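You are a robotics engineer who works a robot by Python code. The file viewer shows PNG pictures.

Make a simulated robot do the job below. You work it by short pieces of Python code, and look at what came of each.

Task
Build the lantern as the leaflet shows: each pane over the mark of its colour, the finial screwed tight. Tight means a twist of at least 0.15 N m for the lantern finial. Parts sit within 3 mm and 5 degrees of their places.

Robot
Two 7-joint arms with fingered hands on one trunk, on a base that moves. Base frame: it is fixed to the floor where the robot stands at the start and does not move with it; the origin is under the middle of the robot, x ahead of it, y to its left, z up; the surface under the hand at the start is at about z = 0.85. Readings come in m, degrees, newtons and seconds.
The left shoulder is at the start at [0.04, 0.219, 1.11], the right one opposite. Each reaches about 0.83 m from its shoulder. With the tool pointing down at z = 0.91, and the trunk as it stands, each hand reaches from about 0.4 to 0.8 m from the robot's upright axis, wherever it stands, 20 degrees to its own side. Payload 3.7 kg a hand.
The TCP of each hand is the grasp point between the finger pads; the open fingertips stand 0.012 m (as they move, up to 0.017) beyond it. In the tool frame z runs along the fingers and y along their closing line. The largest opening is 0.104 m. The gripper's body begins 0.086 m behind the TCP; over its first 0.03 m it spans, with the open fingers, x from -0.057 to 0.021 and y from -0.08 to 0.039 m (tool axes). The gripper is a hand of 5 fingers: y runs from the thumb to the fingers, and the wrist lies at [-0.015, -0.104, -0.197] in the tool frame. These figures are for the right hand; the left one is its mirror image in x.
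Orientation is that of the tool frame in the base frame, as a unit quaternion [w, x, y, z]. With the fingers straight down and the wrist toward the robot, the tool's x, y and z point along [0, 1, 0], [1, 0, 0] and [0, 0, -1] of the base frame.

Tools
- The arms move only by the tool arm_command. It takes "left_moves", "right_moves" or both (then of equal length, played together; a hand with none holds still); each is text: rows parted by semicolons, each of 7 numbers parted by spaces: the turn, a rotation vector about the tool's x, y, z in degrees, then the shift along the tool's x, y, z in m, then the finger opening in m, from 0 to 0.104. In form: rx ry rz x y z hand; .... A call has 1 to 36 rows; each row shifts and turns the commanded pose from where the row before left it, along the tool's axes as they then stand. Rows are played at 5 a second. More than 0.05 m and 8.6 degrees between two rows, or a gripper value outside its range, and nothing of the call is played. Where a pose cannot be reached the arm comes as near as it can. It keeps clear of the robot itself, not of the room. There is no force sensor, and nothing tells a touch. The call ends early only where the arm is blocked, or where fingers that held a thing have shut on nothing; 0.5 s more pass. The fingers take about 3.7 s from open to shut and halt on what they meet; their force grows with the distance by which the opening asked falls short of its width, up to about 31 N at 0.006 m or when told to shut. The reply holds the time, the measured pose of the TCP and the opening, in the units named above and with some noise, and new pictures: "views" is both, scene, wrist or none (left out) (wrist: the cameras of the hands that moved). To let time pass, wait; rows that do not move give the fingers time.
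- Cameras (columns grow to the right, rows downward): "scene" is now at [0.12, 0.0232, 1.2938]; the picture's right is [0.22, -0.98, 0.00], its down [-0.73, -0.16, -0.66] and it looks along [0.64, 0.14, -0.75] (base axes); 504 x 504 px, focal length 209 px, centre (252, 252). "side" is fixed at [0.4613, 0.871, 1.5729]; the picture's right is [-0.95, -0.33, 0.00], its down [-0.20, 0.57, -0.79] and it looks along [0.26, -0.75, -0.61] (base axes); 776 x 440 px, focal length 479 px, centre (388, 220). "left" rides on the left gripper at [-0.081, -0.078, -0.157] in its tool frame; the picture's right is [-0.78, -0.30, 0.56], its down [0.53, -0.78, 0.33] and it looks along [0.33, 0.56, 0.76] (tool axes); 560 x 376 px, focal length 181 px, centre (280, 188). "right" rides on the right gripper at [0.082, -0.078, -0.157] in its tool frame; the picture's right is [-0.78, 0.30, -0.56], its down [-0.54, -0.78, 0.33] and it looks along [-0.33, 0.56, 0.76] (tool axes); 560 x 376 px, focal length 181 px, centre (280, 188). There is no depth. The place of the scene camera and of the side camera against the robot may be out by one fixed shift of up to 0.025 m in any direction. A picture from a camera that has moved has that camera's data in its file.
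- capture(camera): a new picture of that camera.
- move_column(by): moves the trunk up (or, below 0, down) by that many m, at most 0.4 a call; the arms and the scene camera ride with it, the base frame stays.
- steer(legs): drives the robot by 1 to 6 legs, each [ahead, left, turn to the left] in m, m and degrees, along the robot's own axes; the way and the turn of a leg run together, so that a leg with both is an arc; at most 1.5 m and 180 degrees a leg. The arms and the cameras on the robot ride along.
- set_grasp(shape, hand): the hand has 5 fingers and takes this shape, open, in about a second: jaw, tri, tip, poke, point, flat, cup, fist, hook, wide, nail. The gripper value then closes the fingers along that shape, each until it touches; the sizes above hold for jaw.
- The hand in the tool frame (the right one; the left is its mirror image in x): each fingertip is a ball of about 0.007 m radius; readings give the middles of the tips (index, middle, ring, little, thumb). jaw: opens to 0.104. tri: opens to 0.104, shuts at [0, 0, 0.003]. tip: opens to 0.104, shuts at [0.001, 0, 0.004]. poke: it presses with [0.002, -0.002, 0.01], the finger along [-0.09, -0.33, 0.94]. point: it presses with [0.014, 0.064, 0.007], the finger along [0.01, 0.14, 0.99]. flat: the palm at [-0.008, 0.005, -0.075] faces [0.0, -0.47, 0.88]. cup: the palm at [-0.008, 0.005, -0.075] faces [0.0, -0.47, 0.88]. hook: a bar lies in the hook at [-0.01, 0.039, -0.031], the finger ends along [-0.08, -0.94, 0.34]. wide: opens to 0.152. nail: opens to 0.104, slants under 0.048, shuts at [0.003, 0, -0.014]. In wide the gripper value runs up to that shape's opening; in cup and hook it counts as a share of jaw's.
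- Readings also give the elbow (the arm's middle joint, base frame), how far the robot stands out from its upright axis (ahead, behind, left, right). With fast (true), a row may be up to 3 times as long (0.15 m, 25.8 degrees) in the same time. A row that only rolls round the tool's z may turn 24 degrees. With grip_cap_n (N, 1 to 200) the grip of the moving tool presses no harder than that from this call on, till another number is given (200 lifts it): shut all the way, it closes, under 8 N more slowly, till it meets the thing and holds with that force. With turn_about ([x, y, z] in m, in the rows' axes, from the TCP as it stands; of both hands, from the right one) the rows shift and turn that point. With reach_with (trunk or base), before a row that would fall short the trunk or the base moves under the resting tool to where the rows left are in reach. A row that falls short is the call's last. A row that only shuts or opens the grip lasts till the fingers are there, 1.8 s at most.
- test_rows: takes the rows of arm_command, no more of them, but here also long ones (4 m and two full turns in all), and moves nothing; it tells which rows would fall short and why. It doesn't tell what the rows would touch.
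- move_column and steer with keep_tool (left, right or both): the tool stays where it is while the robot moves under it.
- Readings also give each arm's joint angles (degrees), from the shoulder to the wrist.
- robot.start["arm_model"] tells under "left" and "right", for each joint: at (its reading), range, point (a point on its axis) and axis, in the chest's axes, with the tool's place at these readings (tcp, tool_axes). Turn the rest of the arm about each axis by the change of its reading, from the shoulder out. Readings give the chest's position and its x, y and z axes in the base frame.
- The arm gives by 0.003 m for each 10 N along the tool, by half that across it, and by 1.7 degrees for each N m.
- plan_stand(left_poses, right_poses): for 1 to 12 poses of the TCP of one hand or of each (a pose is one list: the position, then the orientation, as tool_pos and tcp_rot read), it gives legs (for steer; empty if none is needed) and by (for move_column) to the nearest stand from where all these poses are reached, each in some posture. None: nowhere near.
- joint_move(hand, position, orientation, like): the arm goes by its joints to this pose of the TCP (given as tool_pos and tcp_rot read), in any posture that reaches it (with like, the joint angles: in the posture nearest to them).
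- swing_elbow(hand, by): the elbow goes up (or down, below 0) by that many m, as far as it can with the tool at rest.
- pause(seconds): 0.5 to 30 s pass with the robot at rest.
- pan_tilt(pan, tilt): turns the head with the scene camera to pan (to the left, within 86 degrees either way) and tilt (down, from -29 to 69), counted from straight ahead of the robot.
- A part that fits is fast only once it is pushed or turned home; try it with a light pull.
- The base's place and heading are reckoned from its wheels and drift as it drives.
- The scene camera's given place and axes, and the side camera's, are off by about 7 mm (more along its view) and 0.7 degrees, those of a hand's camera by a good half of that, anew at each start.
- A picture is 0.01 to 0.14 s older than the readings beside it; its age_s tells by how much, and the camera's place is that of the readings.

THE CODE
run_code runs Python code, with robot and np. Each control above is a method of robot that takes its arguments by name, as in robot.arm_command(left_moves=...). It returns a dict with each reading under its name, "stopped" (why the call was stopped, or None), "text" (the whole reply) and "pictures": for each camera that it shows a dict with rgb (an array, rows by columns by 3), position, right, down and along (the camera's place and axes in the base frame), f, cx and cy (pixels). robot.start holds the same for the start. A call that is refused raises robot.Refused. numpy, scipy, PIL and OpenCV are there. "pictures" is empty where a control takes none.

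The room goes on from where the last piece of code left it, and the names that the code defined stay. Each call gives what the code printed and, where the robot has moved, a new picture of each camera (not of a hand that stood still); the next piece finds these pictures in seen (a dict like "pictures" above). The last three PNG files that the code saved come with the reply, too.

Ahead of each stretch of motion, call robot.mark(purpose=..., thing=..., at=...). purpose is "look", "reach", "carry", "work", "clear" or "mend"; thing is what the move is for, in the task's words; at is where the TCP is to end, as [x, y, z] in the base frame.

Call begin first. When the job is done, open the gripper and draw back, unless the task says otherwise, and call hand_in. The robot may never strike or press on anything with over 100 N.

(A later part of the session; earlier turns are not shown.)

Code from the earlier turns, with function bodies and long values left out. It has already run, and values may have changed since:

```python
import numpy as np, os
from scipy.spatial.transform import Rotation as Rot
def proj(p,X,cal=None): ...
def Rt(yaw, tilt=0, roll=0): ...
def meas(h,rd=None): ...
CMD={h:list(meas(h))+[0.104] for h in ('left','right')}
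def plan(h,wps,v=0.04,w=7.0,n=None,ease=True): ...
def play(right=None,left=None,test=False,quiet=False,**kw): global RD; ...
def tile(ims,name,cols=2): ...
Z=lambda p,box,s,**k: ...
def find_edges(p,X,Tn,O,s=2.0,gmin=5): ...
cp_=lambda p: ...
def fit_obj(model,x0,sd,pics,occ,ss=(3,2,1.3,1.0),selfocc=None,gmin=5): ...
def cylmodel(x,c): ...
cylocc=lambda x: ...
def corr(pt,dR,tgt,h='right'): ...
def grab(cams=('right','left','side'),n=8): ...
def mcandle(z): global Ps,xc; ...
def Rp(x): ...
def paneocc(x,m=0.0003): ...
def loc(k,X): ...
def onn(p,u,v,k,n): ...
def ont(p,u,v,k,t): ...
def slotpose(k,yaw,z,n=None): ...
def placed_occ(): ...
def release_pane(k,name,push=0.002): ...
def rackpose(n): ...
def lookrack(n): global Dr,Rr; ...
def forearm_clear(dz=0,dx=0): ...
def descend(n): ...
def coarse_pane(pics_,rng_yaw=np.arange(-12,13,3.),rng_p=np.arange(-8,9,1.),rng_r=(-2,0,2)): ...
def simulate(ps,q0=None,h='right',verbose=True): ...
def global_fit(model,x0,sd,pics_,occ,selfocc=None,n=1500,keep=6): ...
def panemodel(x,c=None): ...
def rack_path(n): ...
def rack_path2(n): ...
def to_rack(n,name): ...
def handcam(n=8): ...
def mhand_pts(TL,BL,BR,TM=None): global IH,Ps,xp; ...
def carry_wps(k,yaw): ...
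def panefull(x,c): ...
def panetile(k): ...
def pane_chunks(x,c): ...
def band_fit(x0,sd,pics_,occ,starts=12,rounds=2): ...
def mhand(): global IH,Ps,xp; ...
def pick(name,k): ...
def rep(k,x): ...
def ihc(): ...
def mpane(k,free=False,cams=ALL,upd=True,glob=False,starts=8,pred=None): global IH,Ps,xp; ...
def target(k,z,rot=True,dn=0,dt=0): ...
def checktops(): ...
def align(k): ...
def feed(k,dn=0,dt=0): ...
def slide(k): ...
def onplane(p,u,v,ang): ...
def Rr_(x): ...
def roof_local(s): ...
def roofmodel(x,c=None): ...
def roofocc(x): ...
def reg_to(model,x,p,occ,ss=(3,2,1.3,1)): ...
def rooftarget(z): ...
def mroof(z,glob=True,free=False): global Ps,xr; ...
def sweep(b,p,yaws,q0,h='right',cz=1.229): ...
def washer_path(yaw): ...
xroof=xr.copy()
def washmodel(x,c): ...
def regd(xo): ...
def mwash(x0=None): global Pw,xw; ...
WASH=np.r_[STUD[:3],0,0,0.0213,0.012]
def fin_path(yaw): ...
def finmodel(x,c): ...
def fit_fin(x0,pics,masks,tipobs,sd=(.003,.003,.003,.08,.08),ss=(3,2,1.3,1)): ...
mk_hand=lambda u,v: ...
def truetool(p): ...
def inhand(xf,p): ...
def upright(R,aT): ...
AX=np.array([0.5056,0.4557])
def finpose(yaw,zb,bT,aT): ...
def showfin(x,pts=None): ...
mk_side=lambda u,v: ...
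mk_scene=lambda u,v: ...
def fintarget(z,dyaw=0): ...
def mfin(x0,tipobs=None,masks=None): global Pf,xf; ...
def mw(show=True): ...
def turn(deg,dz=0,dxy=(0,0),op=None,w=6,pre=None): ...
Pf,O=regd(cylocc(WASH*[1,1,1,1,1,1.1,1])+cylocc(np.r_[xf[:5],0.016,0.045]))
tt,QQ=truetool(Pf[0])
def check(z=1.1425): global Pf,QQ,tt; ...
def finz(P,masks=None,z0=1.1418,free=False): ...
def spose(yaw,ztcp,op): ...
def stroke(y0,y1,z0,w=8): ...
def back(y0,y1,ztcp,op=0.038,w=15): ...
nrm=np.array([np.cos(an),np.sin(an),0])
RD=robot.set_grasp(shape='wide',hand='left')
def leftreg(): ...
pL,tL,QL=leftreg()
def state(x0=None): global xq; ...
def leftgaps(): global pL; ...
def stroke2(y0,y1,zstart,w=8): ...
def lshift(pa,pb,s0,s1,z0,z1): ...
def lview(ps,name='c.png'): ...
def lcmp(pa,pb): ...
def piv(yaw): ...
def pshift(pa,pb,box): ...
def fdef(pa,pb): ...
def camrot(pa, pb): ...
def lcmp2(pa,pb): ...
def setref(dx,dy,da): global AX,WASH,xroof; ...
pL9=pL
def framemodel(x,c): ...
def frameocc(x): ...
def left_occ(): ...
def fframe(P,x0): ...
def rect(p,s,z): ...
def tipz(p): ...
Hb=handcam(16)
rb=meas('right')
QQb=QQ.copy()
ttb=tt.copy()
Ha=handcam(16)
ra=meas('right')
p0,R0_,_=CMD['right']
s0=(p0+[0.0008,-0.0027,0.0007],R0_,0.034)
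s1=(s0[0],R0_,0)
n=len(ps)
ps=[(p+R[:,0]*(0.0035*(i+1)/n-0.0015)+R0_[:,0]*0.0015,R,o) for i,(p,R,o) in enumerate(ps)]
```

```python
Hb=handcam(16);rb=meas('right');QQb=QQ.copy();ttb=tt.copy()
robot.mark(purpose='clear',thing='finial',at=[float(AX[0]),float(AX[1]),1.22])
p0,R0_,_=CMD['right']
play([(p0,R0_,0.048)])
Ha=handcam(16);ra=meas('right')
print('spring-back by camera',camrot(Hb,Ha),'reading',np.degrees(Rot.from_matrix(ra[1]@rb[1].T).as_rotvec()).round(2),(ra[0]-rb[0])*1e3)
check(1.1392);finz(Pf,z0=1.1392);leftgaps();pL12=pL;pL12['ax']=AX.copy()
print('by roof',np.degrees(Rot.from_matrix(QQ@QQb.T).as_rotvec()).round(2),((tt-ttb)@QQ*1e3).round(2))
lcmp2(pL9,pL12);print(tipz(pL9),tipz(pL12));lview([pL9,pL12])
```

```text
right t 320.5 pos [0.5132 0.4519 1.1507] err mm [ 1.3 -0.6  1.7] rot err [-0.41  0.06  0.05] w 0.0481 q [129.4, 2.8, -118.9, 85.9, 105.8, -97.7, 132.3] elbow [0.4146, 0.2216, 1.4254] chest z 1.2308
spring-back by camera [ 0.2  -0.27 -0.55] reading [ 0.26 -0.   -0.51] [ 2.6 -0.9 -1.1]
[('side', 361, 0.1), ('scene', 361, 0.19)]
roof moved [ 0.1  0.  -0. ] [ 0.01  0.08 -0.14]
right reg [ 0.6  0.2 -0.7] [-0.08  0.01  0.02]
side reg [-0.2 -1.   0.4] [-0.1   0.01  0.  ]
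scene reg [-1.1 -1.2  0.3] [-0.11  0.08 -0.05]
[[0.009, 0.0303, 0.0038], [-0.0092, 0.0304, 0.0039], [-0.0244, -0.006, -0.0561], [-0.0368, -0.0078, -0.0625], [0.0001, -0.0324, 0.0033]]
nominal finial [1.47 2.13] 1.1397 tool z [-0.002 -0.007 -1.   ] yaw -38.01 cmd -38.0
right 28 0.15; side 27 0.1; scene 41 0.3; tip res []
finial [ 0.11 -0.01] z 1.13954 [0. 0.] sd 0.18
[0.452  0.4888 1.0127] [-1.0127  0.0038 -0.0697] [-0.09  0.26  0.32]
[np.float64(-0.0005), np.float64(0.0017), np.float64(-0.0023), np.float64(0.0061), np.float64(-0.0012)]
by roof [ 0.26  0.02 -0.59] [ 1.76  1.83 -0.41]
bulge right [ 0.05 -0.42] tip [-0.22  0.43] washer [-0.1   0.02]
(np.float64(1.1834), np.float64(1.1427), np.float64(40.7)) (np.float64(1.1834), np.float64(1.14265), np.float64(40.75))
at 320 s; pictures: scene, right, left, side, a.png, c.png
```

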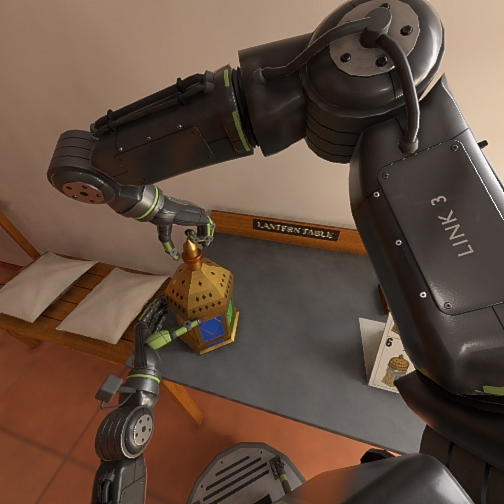

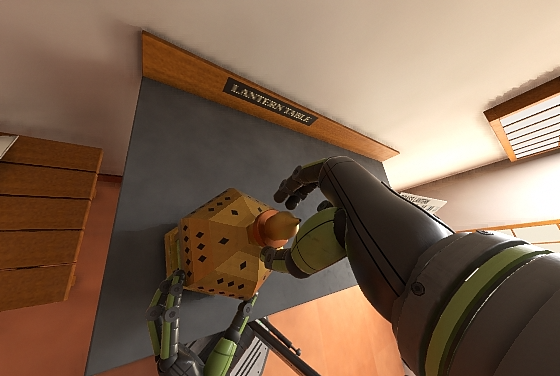

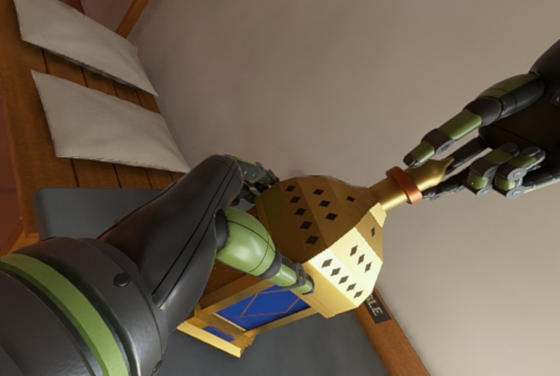

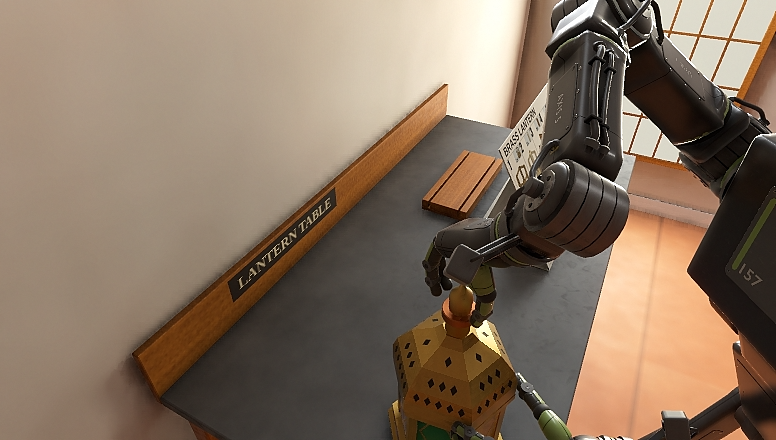

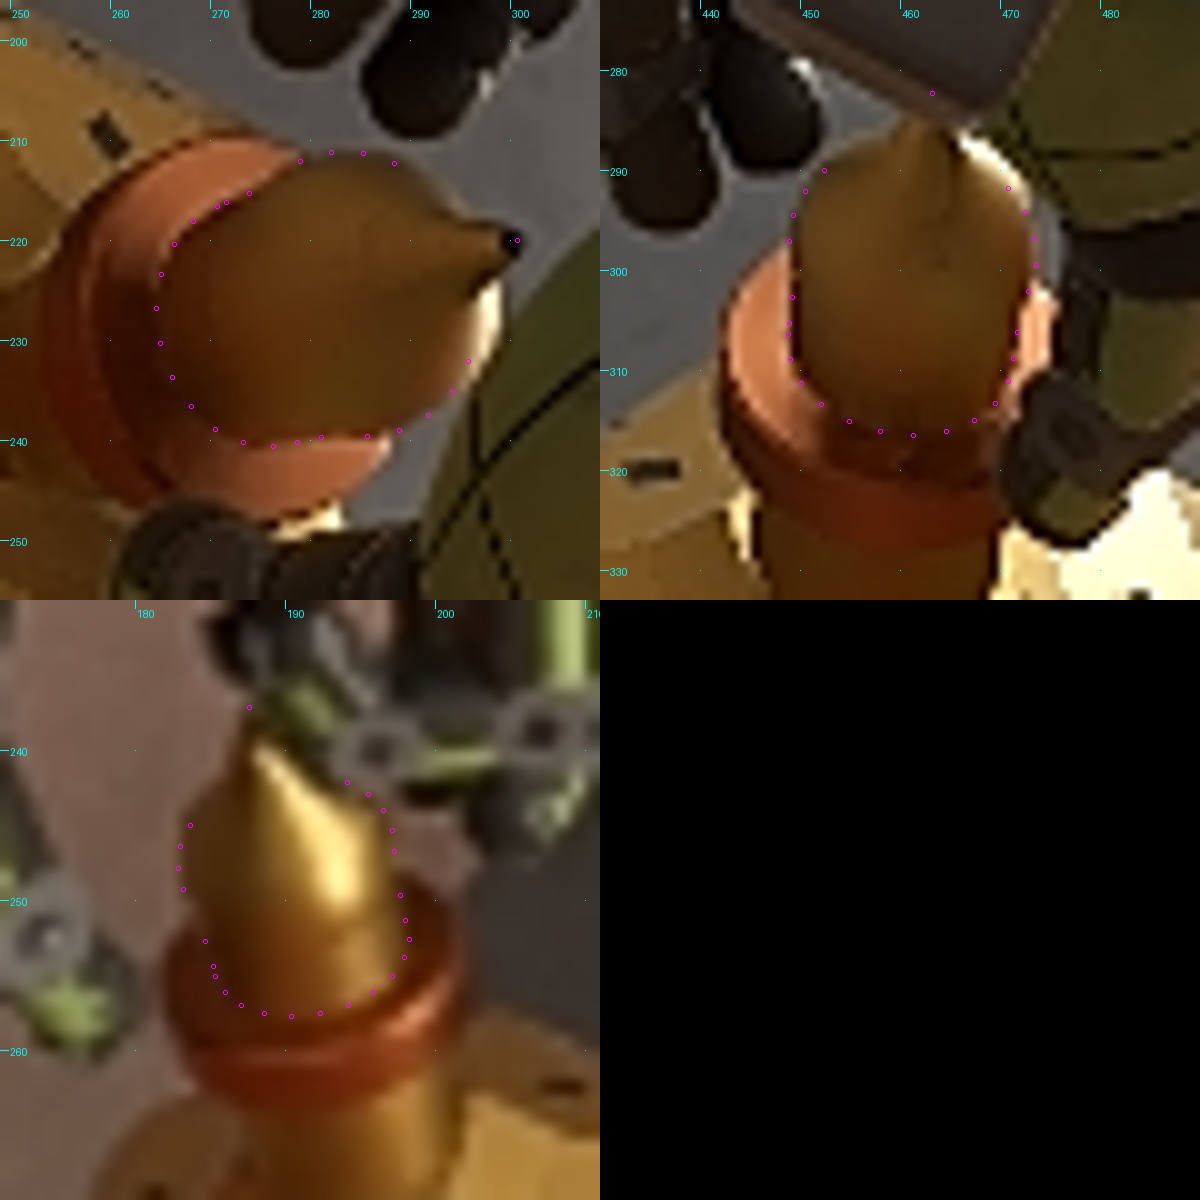

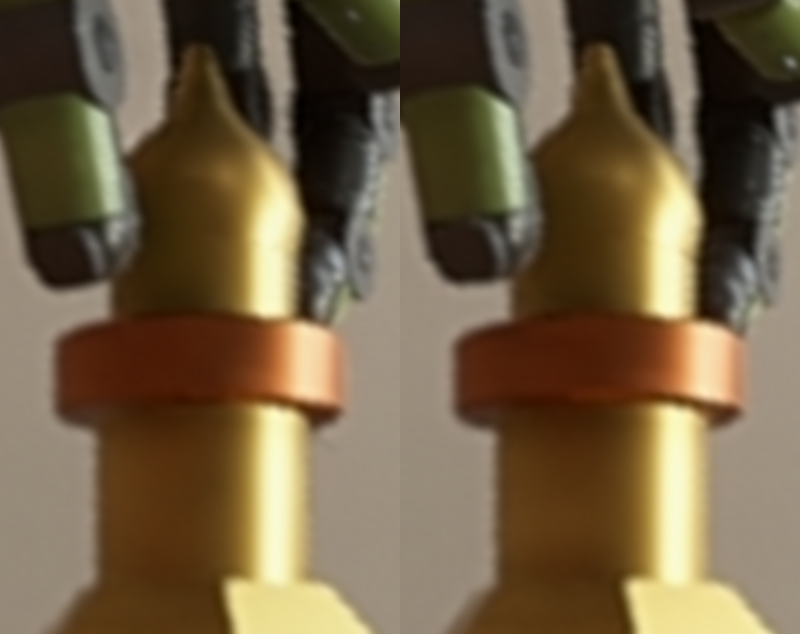

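```python
pl0,Rl0,_=CMD['left'];p0,R0_,_=CMD['right']
robot.mark(purpose='clear',thing='lantern',at=[0.50,0.29,1.225])
wr=[(p0+[-0.001,-0.0015,0.085],R0_,0.07,0.02,0.02),([0.50,0.29,1.225],Rt(5),0.07)]
wl=[(pl0+nrm*0.06,Rl0,0.125,0.02,0.015),(pl0+nrm*0.12+[0,0.03,0.01],Rl0,0.125)]
pr=plan('right',wr,v=0.035);pl=plan('left',wl,v=0.03,n=len(pr))
pr=[(p0,R0_,0.048)]+pr;pl=[(pl0,Rl0,0.125)]+pl
play(right=pr,left=pl,test=True)
```

```text
13 every row is in reach
left fingertips at the last pose, as now bent (base frame): [[0.383, 0.623, 1.029], [0.384, 0.623, 1.012], [0.377, 0.62, 0.996], [0.365, 0.629, 0.98], [0.323, 0.527, 1.023]]
right fingertips at the last pose, as now bent (base frame): [[0.53, 0.301, 1.224], [0.532, 0.283, 1.224], [0.497, 0.264, 1.284], [0.496, 0.252, 1.291], [0.468, 0.286, 1.225]]
at 320 s; pictures: scene, side
```

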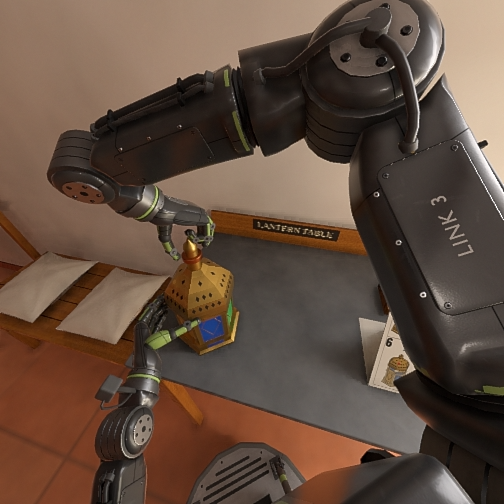

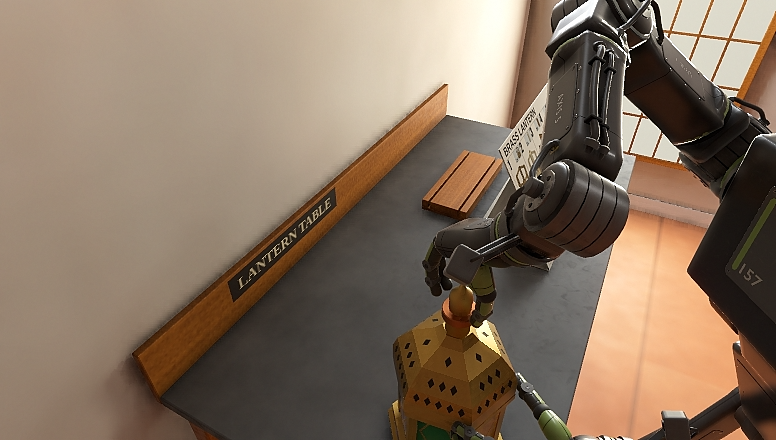

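```python
P=[pL12,Pf[0],Pf[2]]
for d in ((0,0,0),(-0.0015,0.0015,0.01),(0.001,-0.001,-0.01)): x=fframe(P,np.array([xroof[0],xroof[1],xroof[3]-np.pi/6])+d)
tile([Z(P[0],(170,170,360,360),3.15,grid=0),Z(P[1],(150,200,250,300),6,grid=0),Z(P[2],(160,280,245,365),7,grid=0),Z(Pf[1],(385,350,530,440),4,grid=0)],'a.png')
```

```text
[('left', 40, 0.18), ('right', 63, 0.27), ('scene', 140, 0.3)]
frame minus roof [-0.67  0.02] yaw 0.02 [0.08 0.08]
[('left', 40, 0.15), ('right', 62, 0.32), ('scene', 140, 0.29)]
frame minus roof [-0.71  0.08] yaw 0.07 [0.08 0.08]
[('left', 40, 0.19), ('right', 61, 0.28), ('scene', 140, 0.3)]
frame minus roof [-0.64  0.01] yaw -0.03 [0.08 0.08]
at 320 s; pictures: a.png
```

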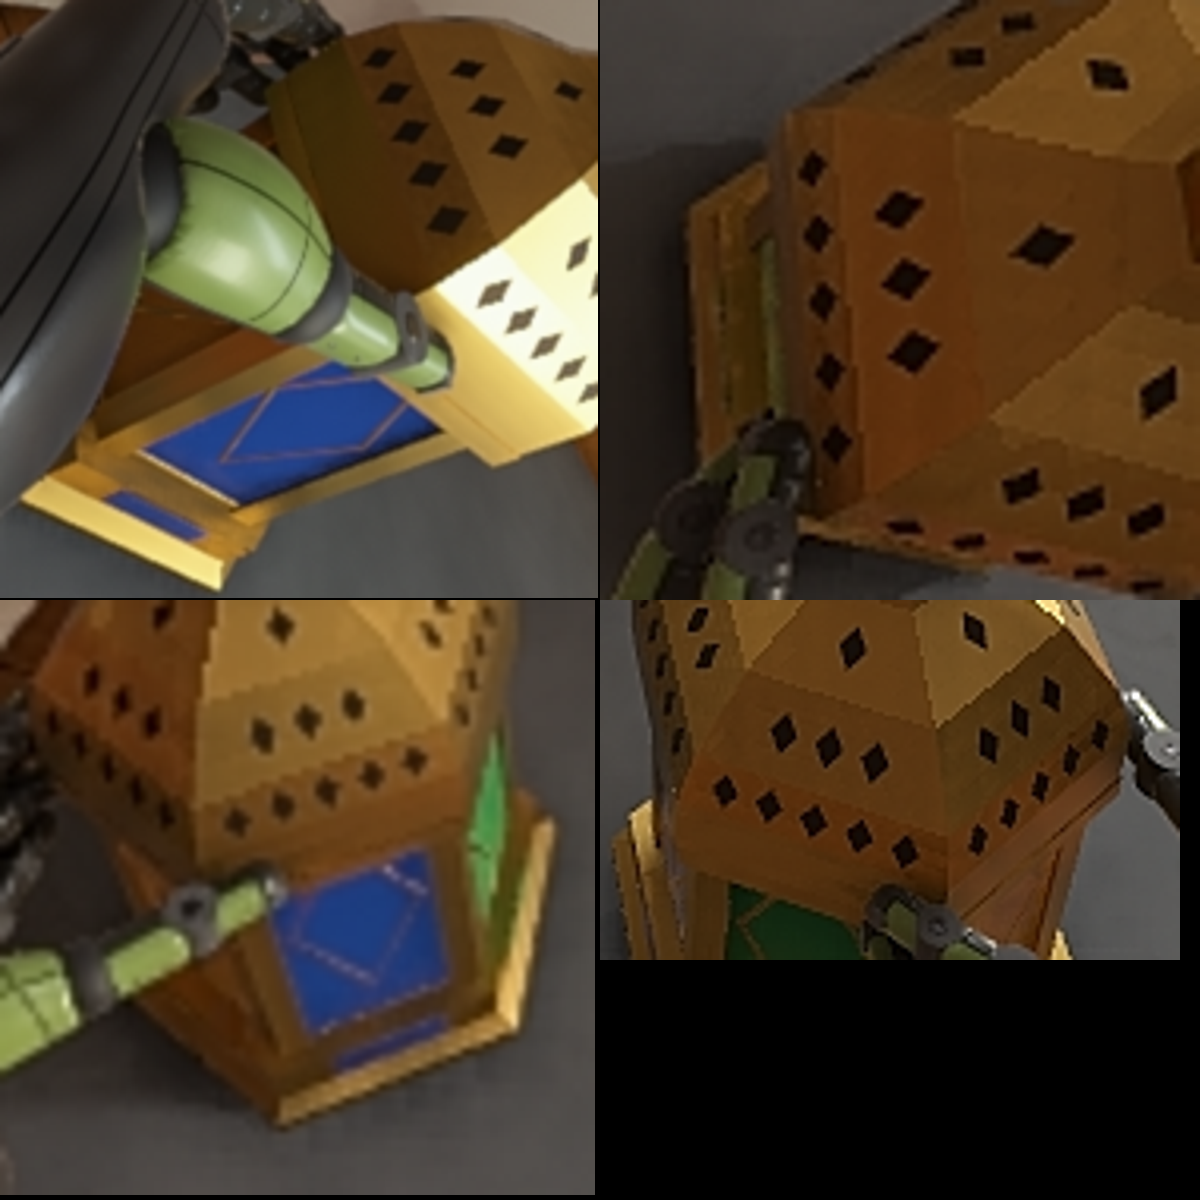

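```python
play(left=pl[:1])
play(right=pr[1:],left=pl[1:])
state()
Pf,O=regd(cylocc(WASH*[1,1,1,1,1,1.1,1])+cylocc(np.r_[AX,1.14,0,0,0.016,0.045]))
pL,_,_=leftreg()
x=fframe([pL,Pf[0],Pf[2]],np.array([xroof[0],xroof[1],xroof[3]-np.pi/6]))
al=lambda u,v:u>0
finz(Pf,[al,al,al],z0=1.1392,free=True)
ims=[]
for p in (pL,Pf[0],Pf[1],Pf[2]):
    X=np.array([[AX[0]+.095*np.cos(a),AX[1]+.095*np.sin(a),z] for a in np.arange(0,6.3,.5) for z in (.85,1.03)]+[[*AX,1.195]]);uv=proj(p,X)
    c=(uv.min(0)+uv.max(0))/2;h_=int((uv.max(0)-uv.min(0)).max()/2)+4;u,v=c.astype(int)
    ims.append(Z(p,(u-h_,v-h_,u+h_,v+h_),320/h_,grid=0))
tile(ims,'a.png')
```

```text
left t 321.8 pos [0.4544 0.4865 1.0126] err mm [ 2.1 -0.2 -1. ] rot err [-0.11  0.2   0.  ] w 0.1266 q [-15.7, -6.0, -18.2, 122.6, 12.6, -20.8, 67.7] elbow [-0.0451, 0.4349, 0.9228] chest z 1.2286
right t 325.2 pos [0.5    0.2906 1.2276] err mm [0.  0.6 2.6] rot err [-0.06 -0.41 -0.22] w 0.0687 q [145.7, 46.5, -111.4, 123.5, 94.7, -89.6, 91.1] elbow [0.4099, -0.0253, 1.4212] chest z 1.2297
left t 325.2 pos [0.3527 0.5795 1.0228] err mm [ 2.9  0.4 -0.8] rot err [-0.11  0.2   0.  ] w 0.1264 q [-26.7, 20.5, -5.1, 134.4, 25.7, -14.5, 80.8] elbow [-0.1542, 0.5436, 0.9537] chest z 1.2297
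[('side', 374, 0.1), ('scene', 353, 0.2)]
roof moved [-0.   0.1  0.1] [-0.03  0.08 -0.12]
right reg [0.8 0.8 0.9] [-0.09 -0.03 -0.14]
side reg [-0.5 -1.3  0.5] [-0.13  0.03 -0.02]
scene reg [-0.9 -1.3  0.5] [-0.11  0.06 -0.09]
[('left', 91, 0.11), ('right', 89, 0.29), ('scene', 172, 0.3)]
frame minus roof [-0.76 -0.05] yaw 0.25 [0.09 0.08]
right 48 0.1; side 48 0.2; scene 43 0.2; tip res []
finial [-0.2  -0.02] z 1.13900 [-0.37  0.93] sd 0.15
at 325 s; pictures: scene, right, left, side, a.png
```

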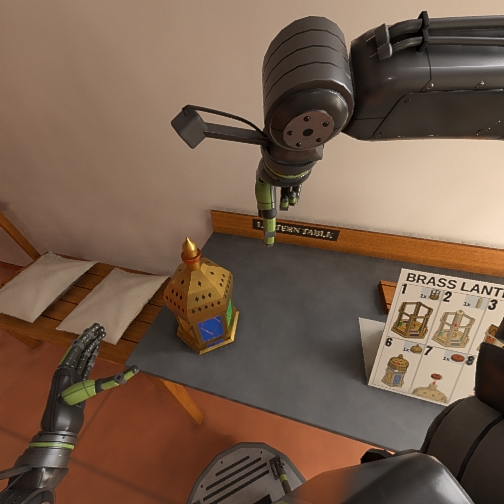

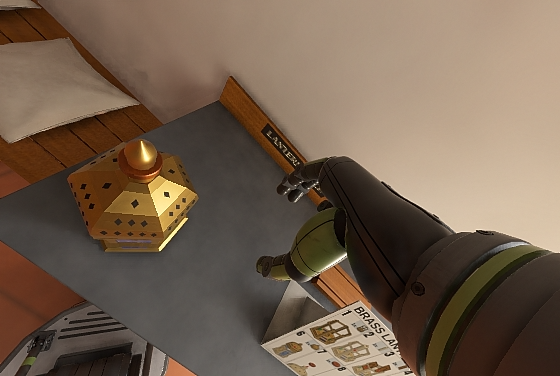

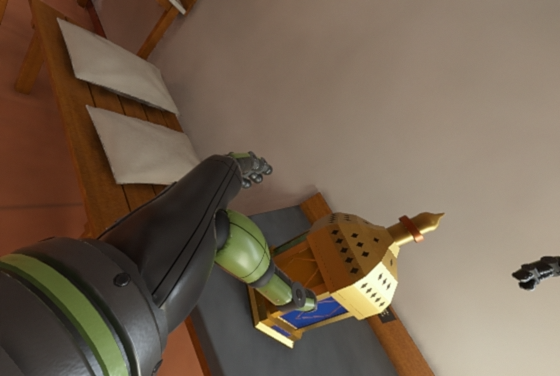

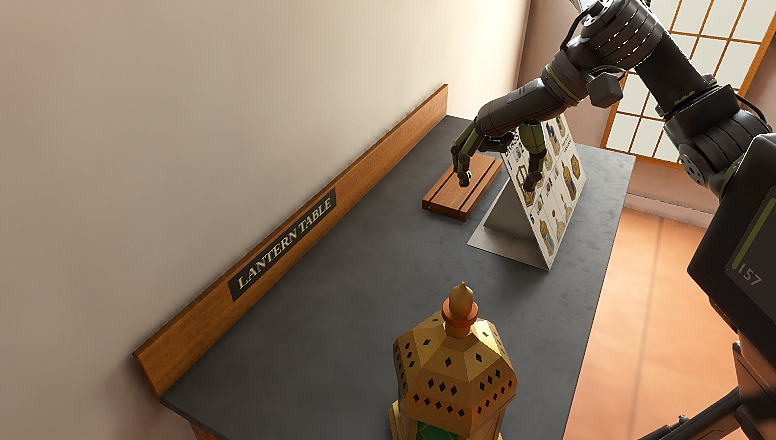

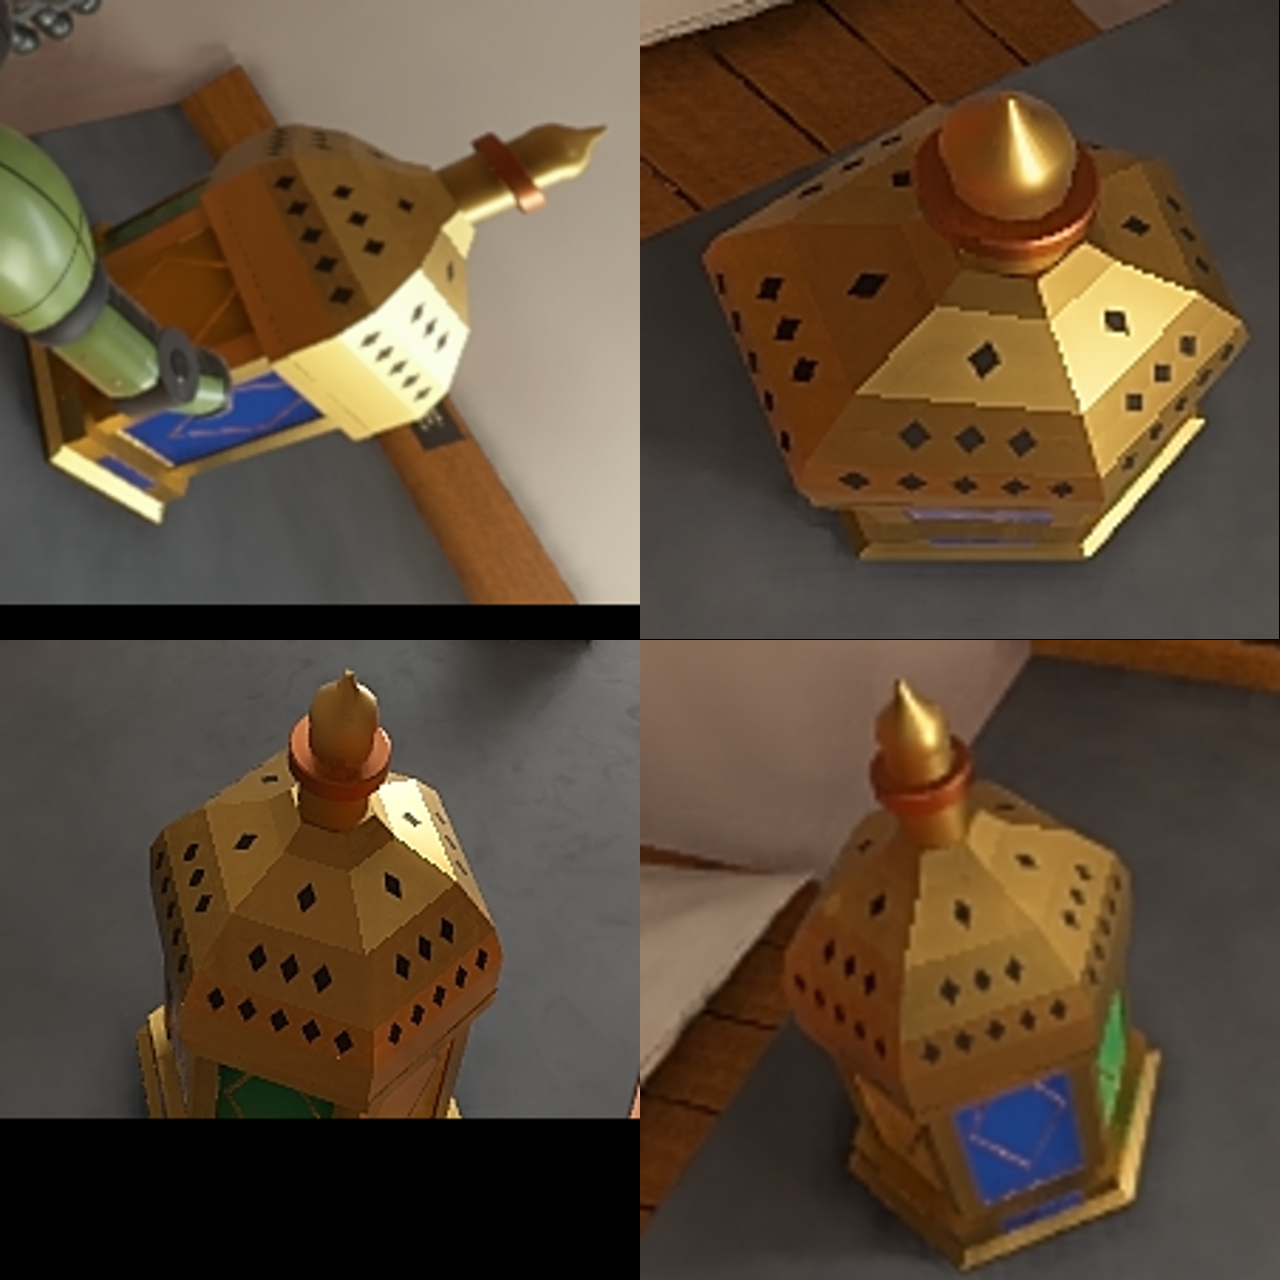

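Request:
hand_in()

```text
Handed in.
```

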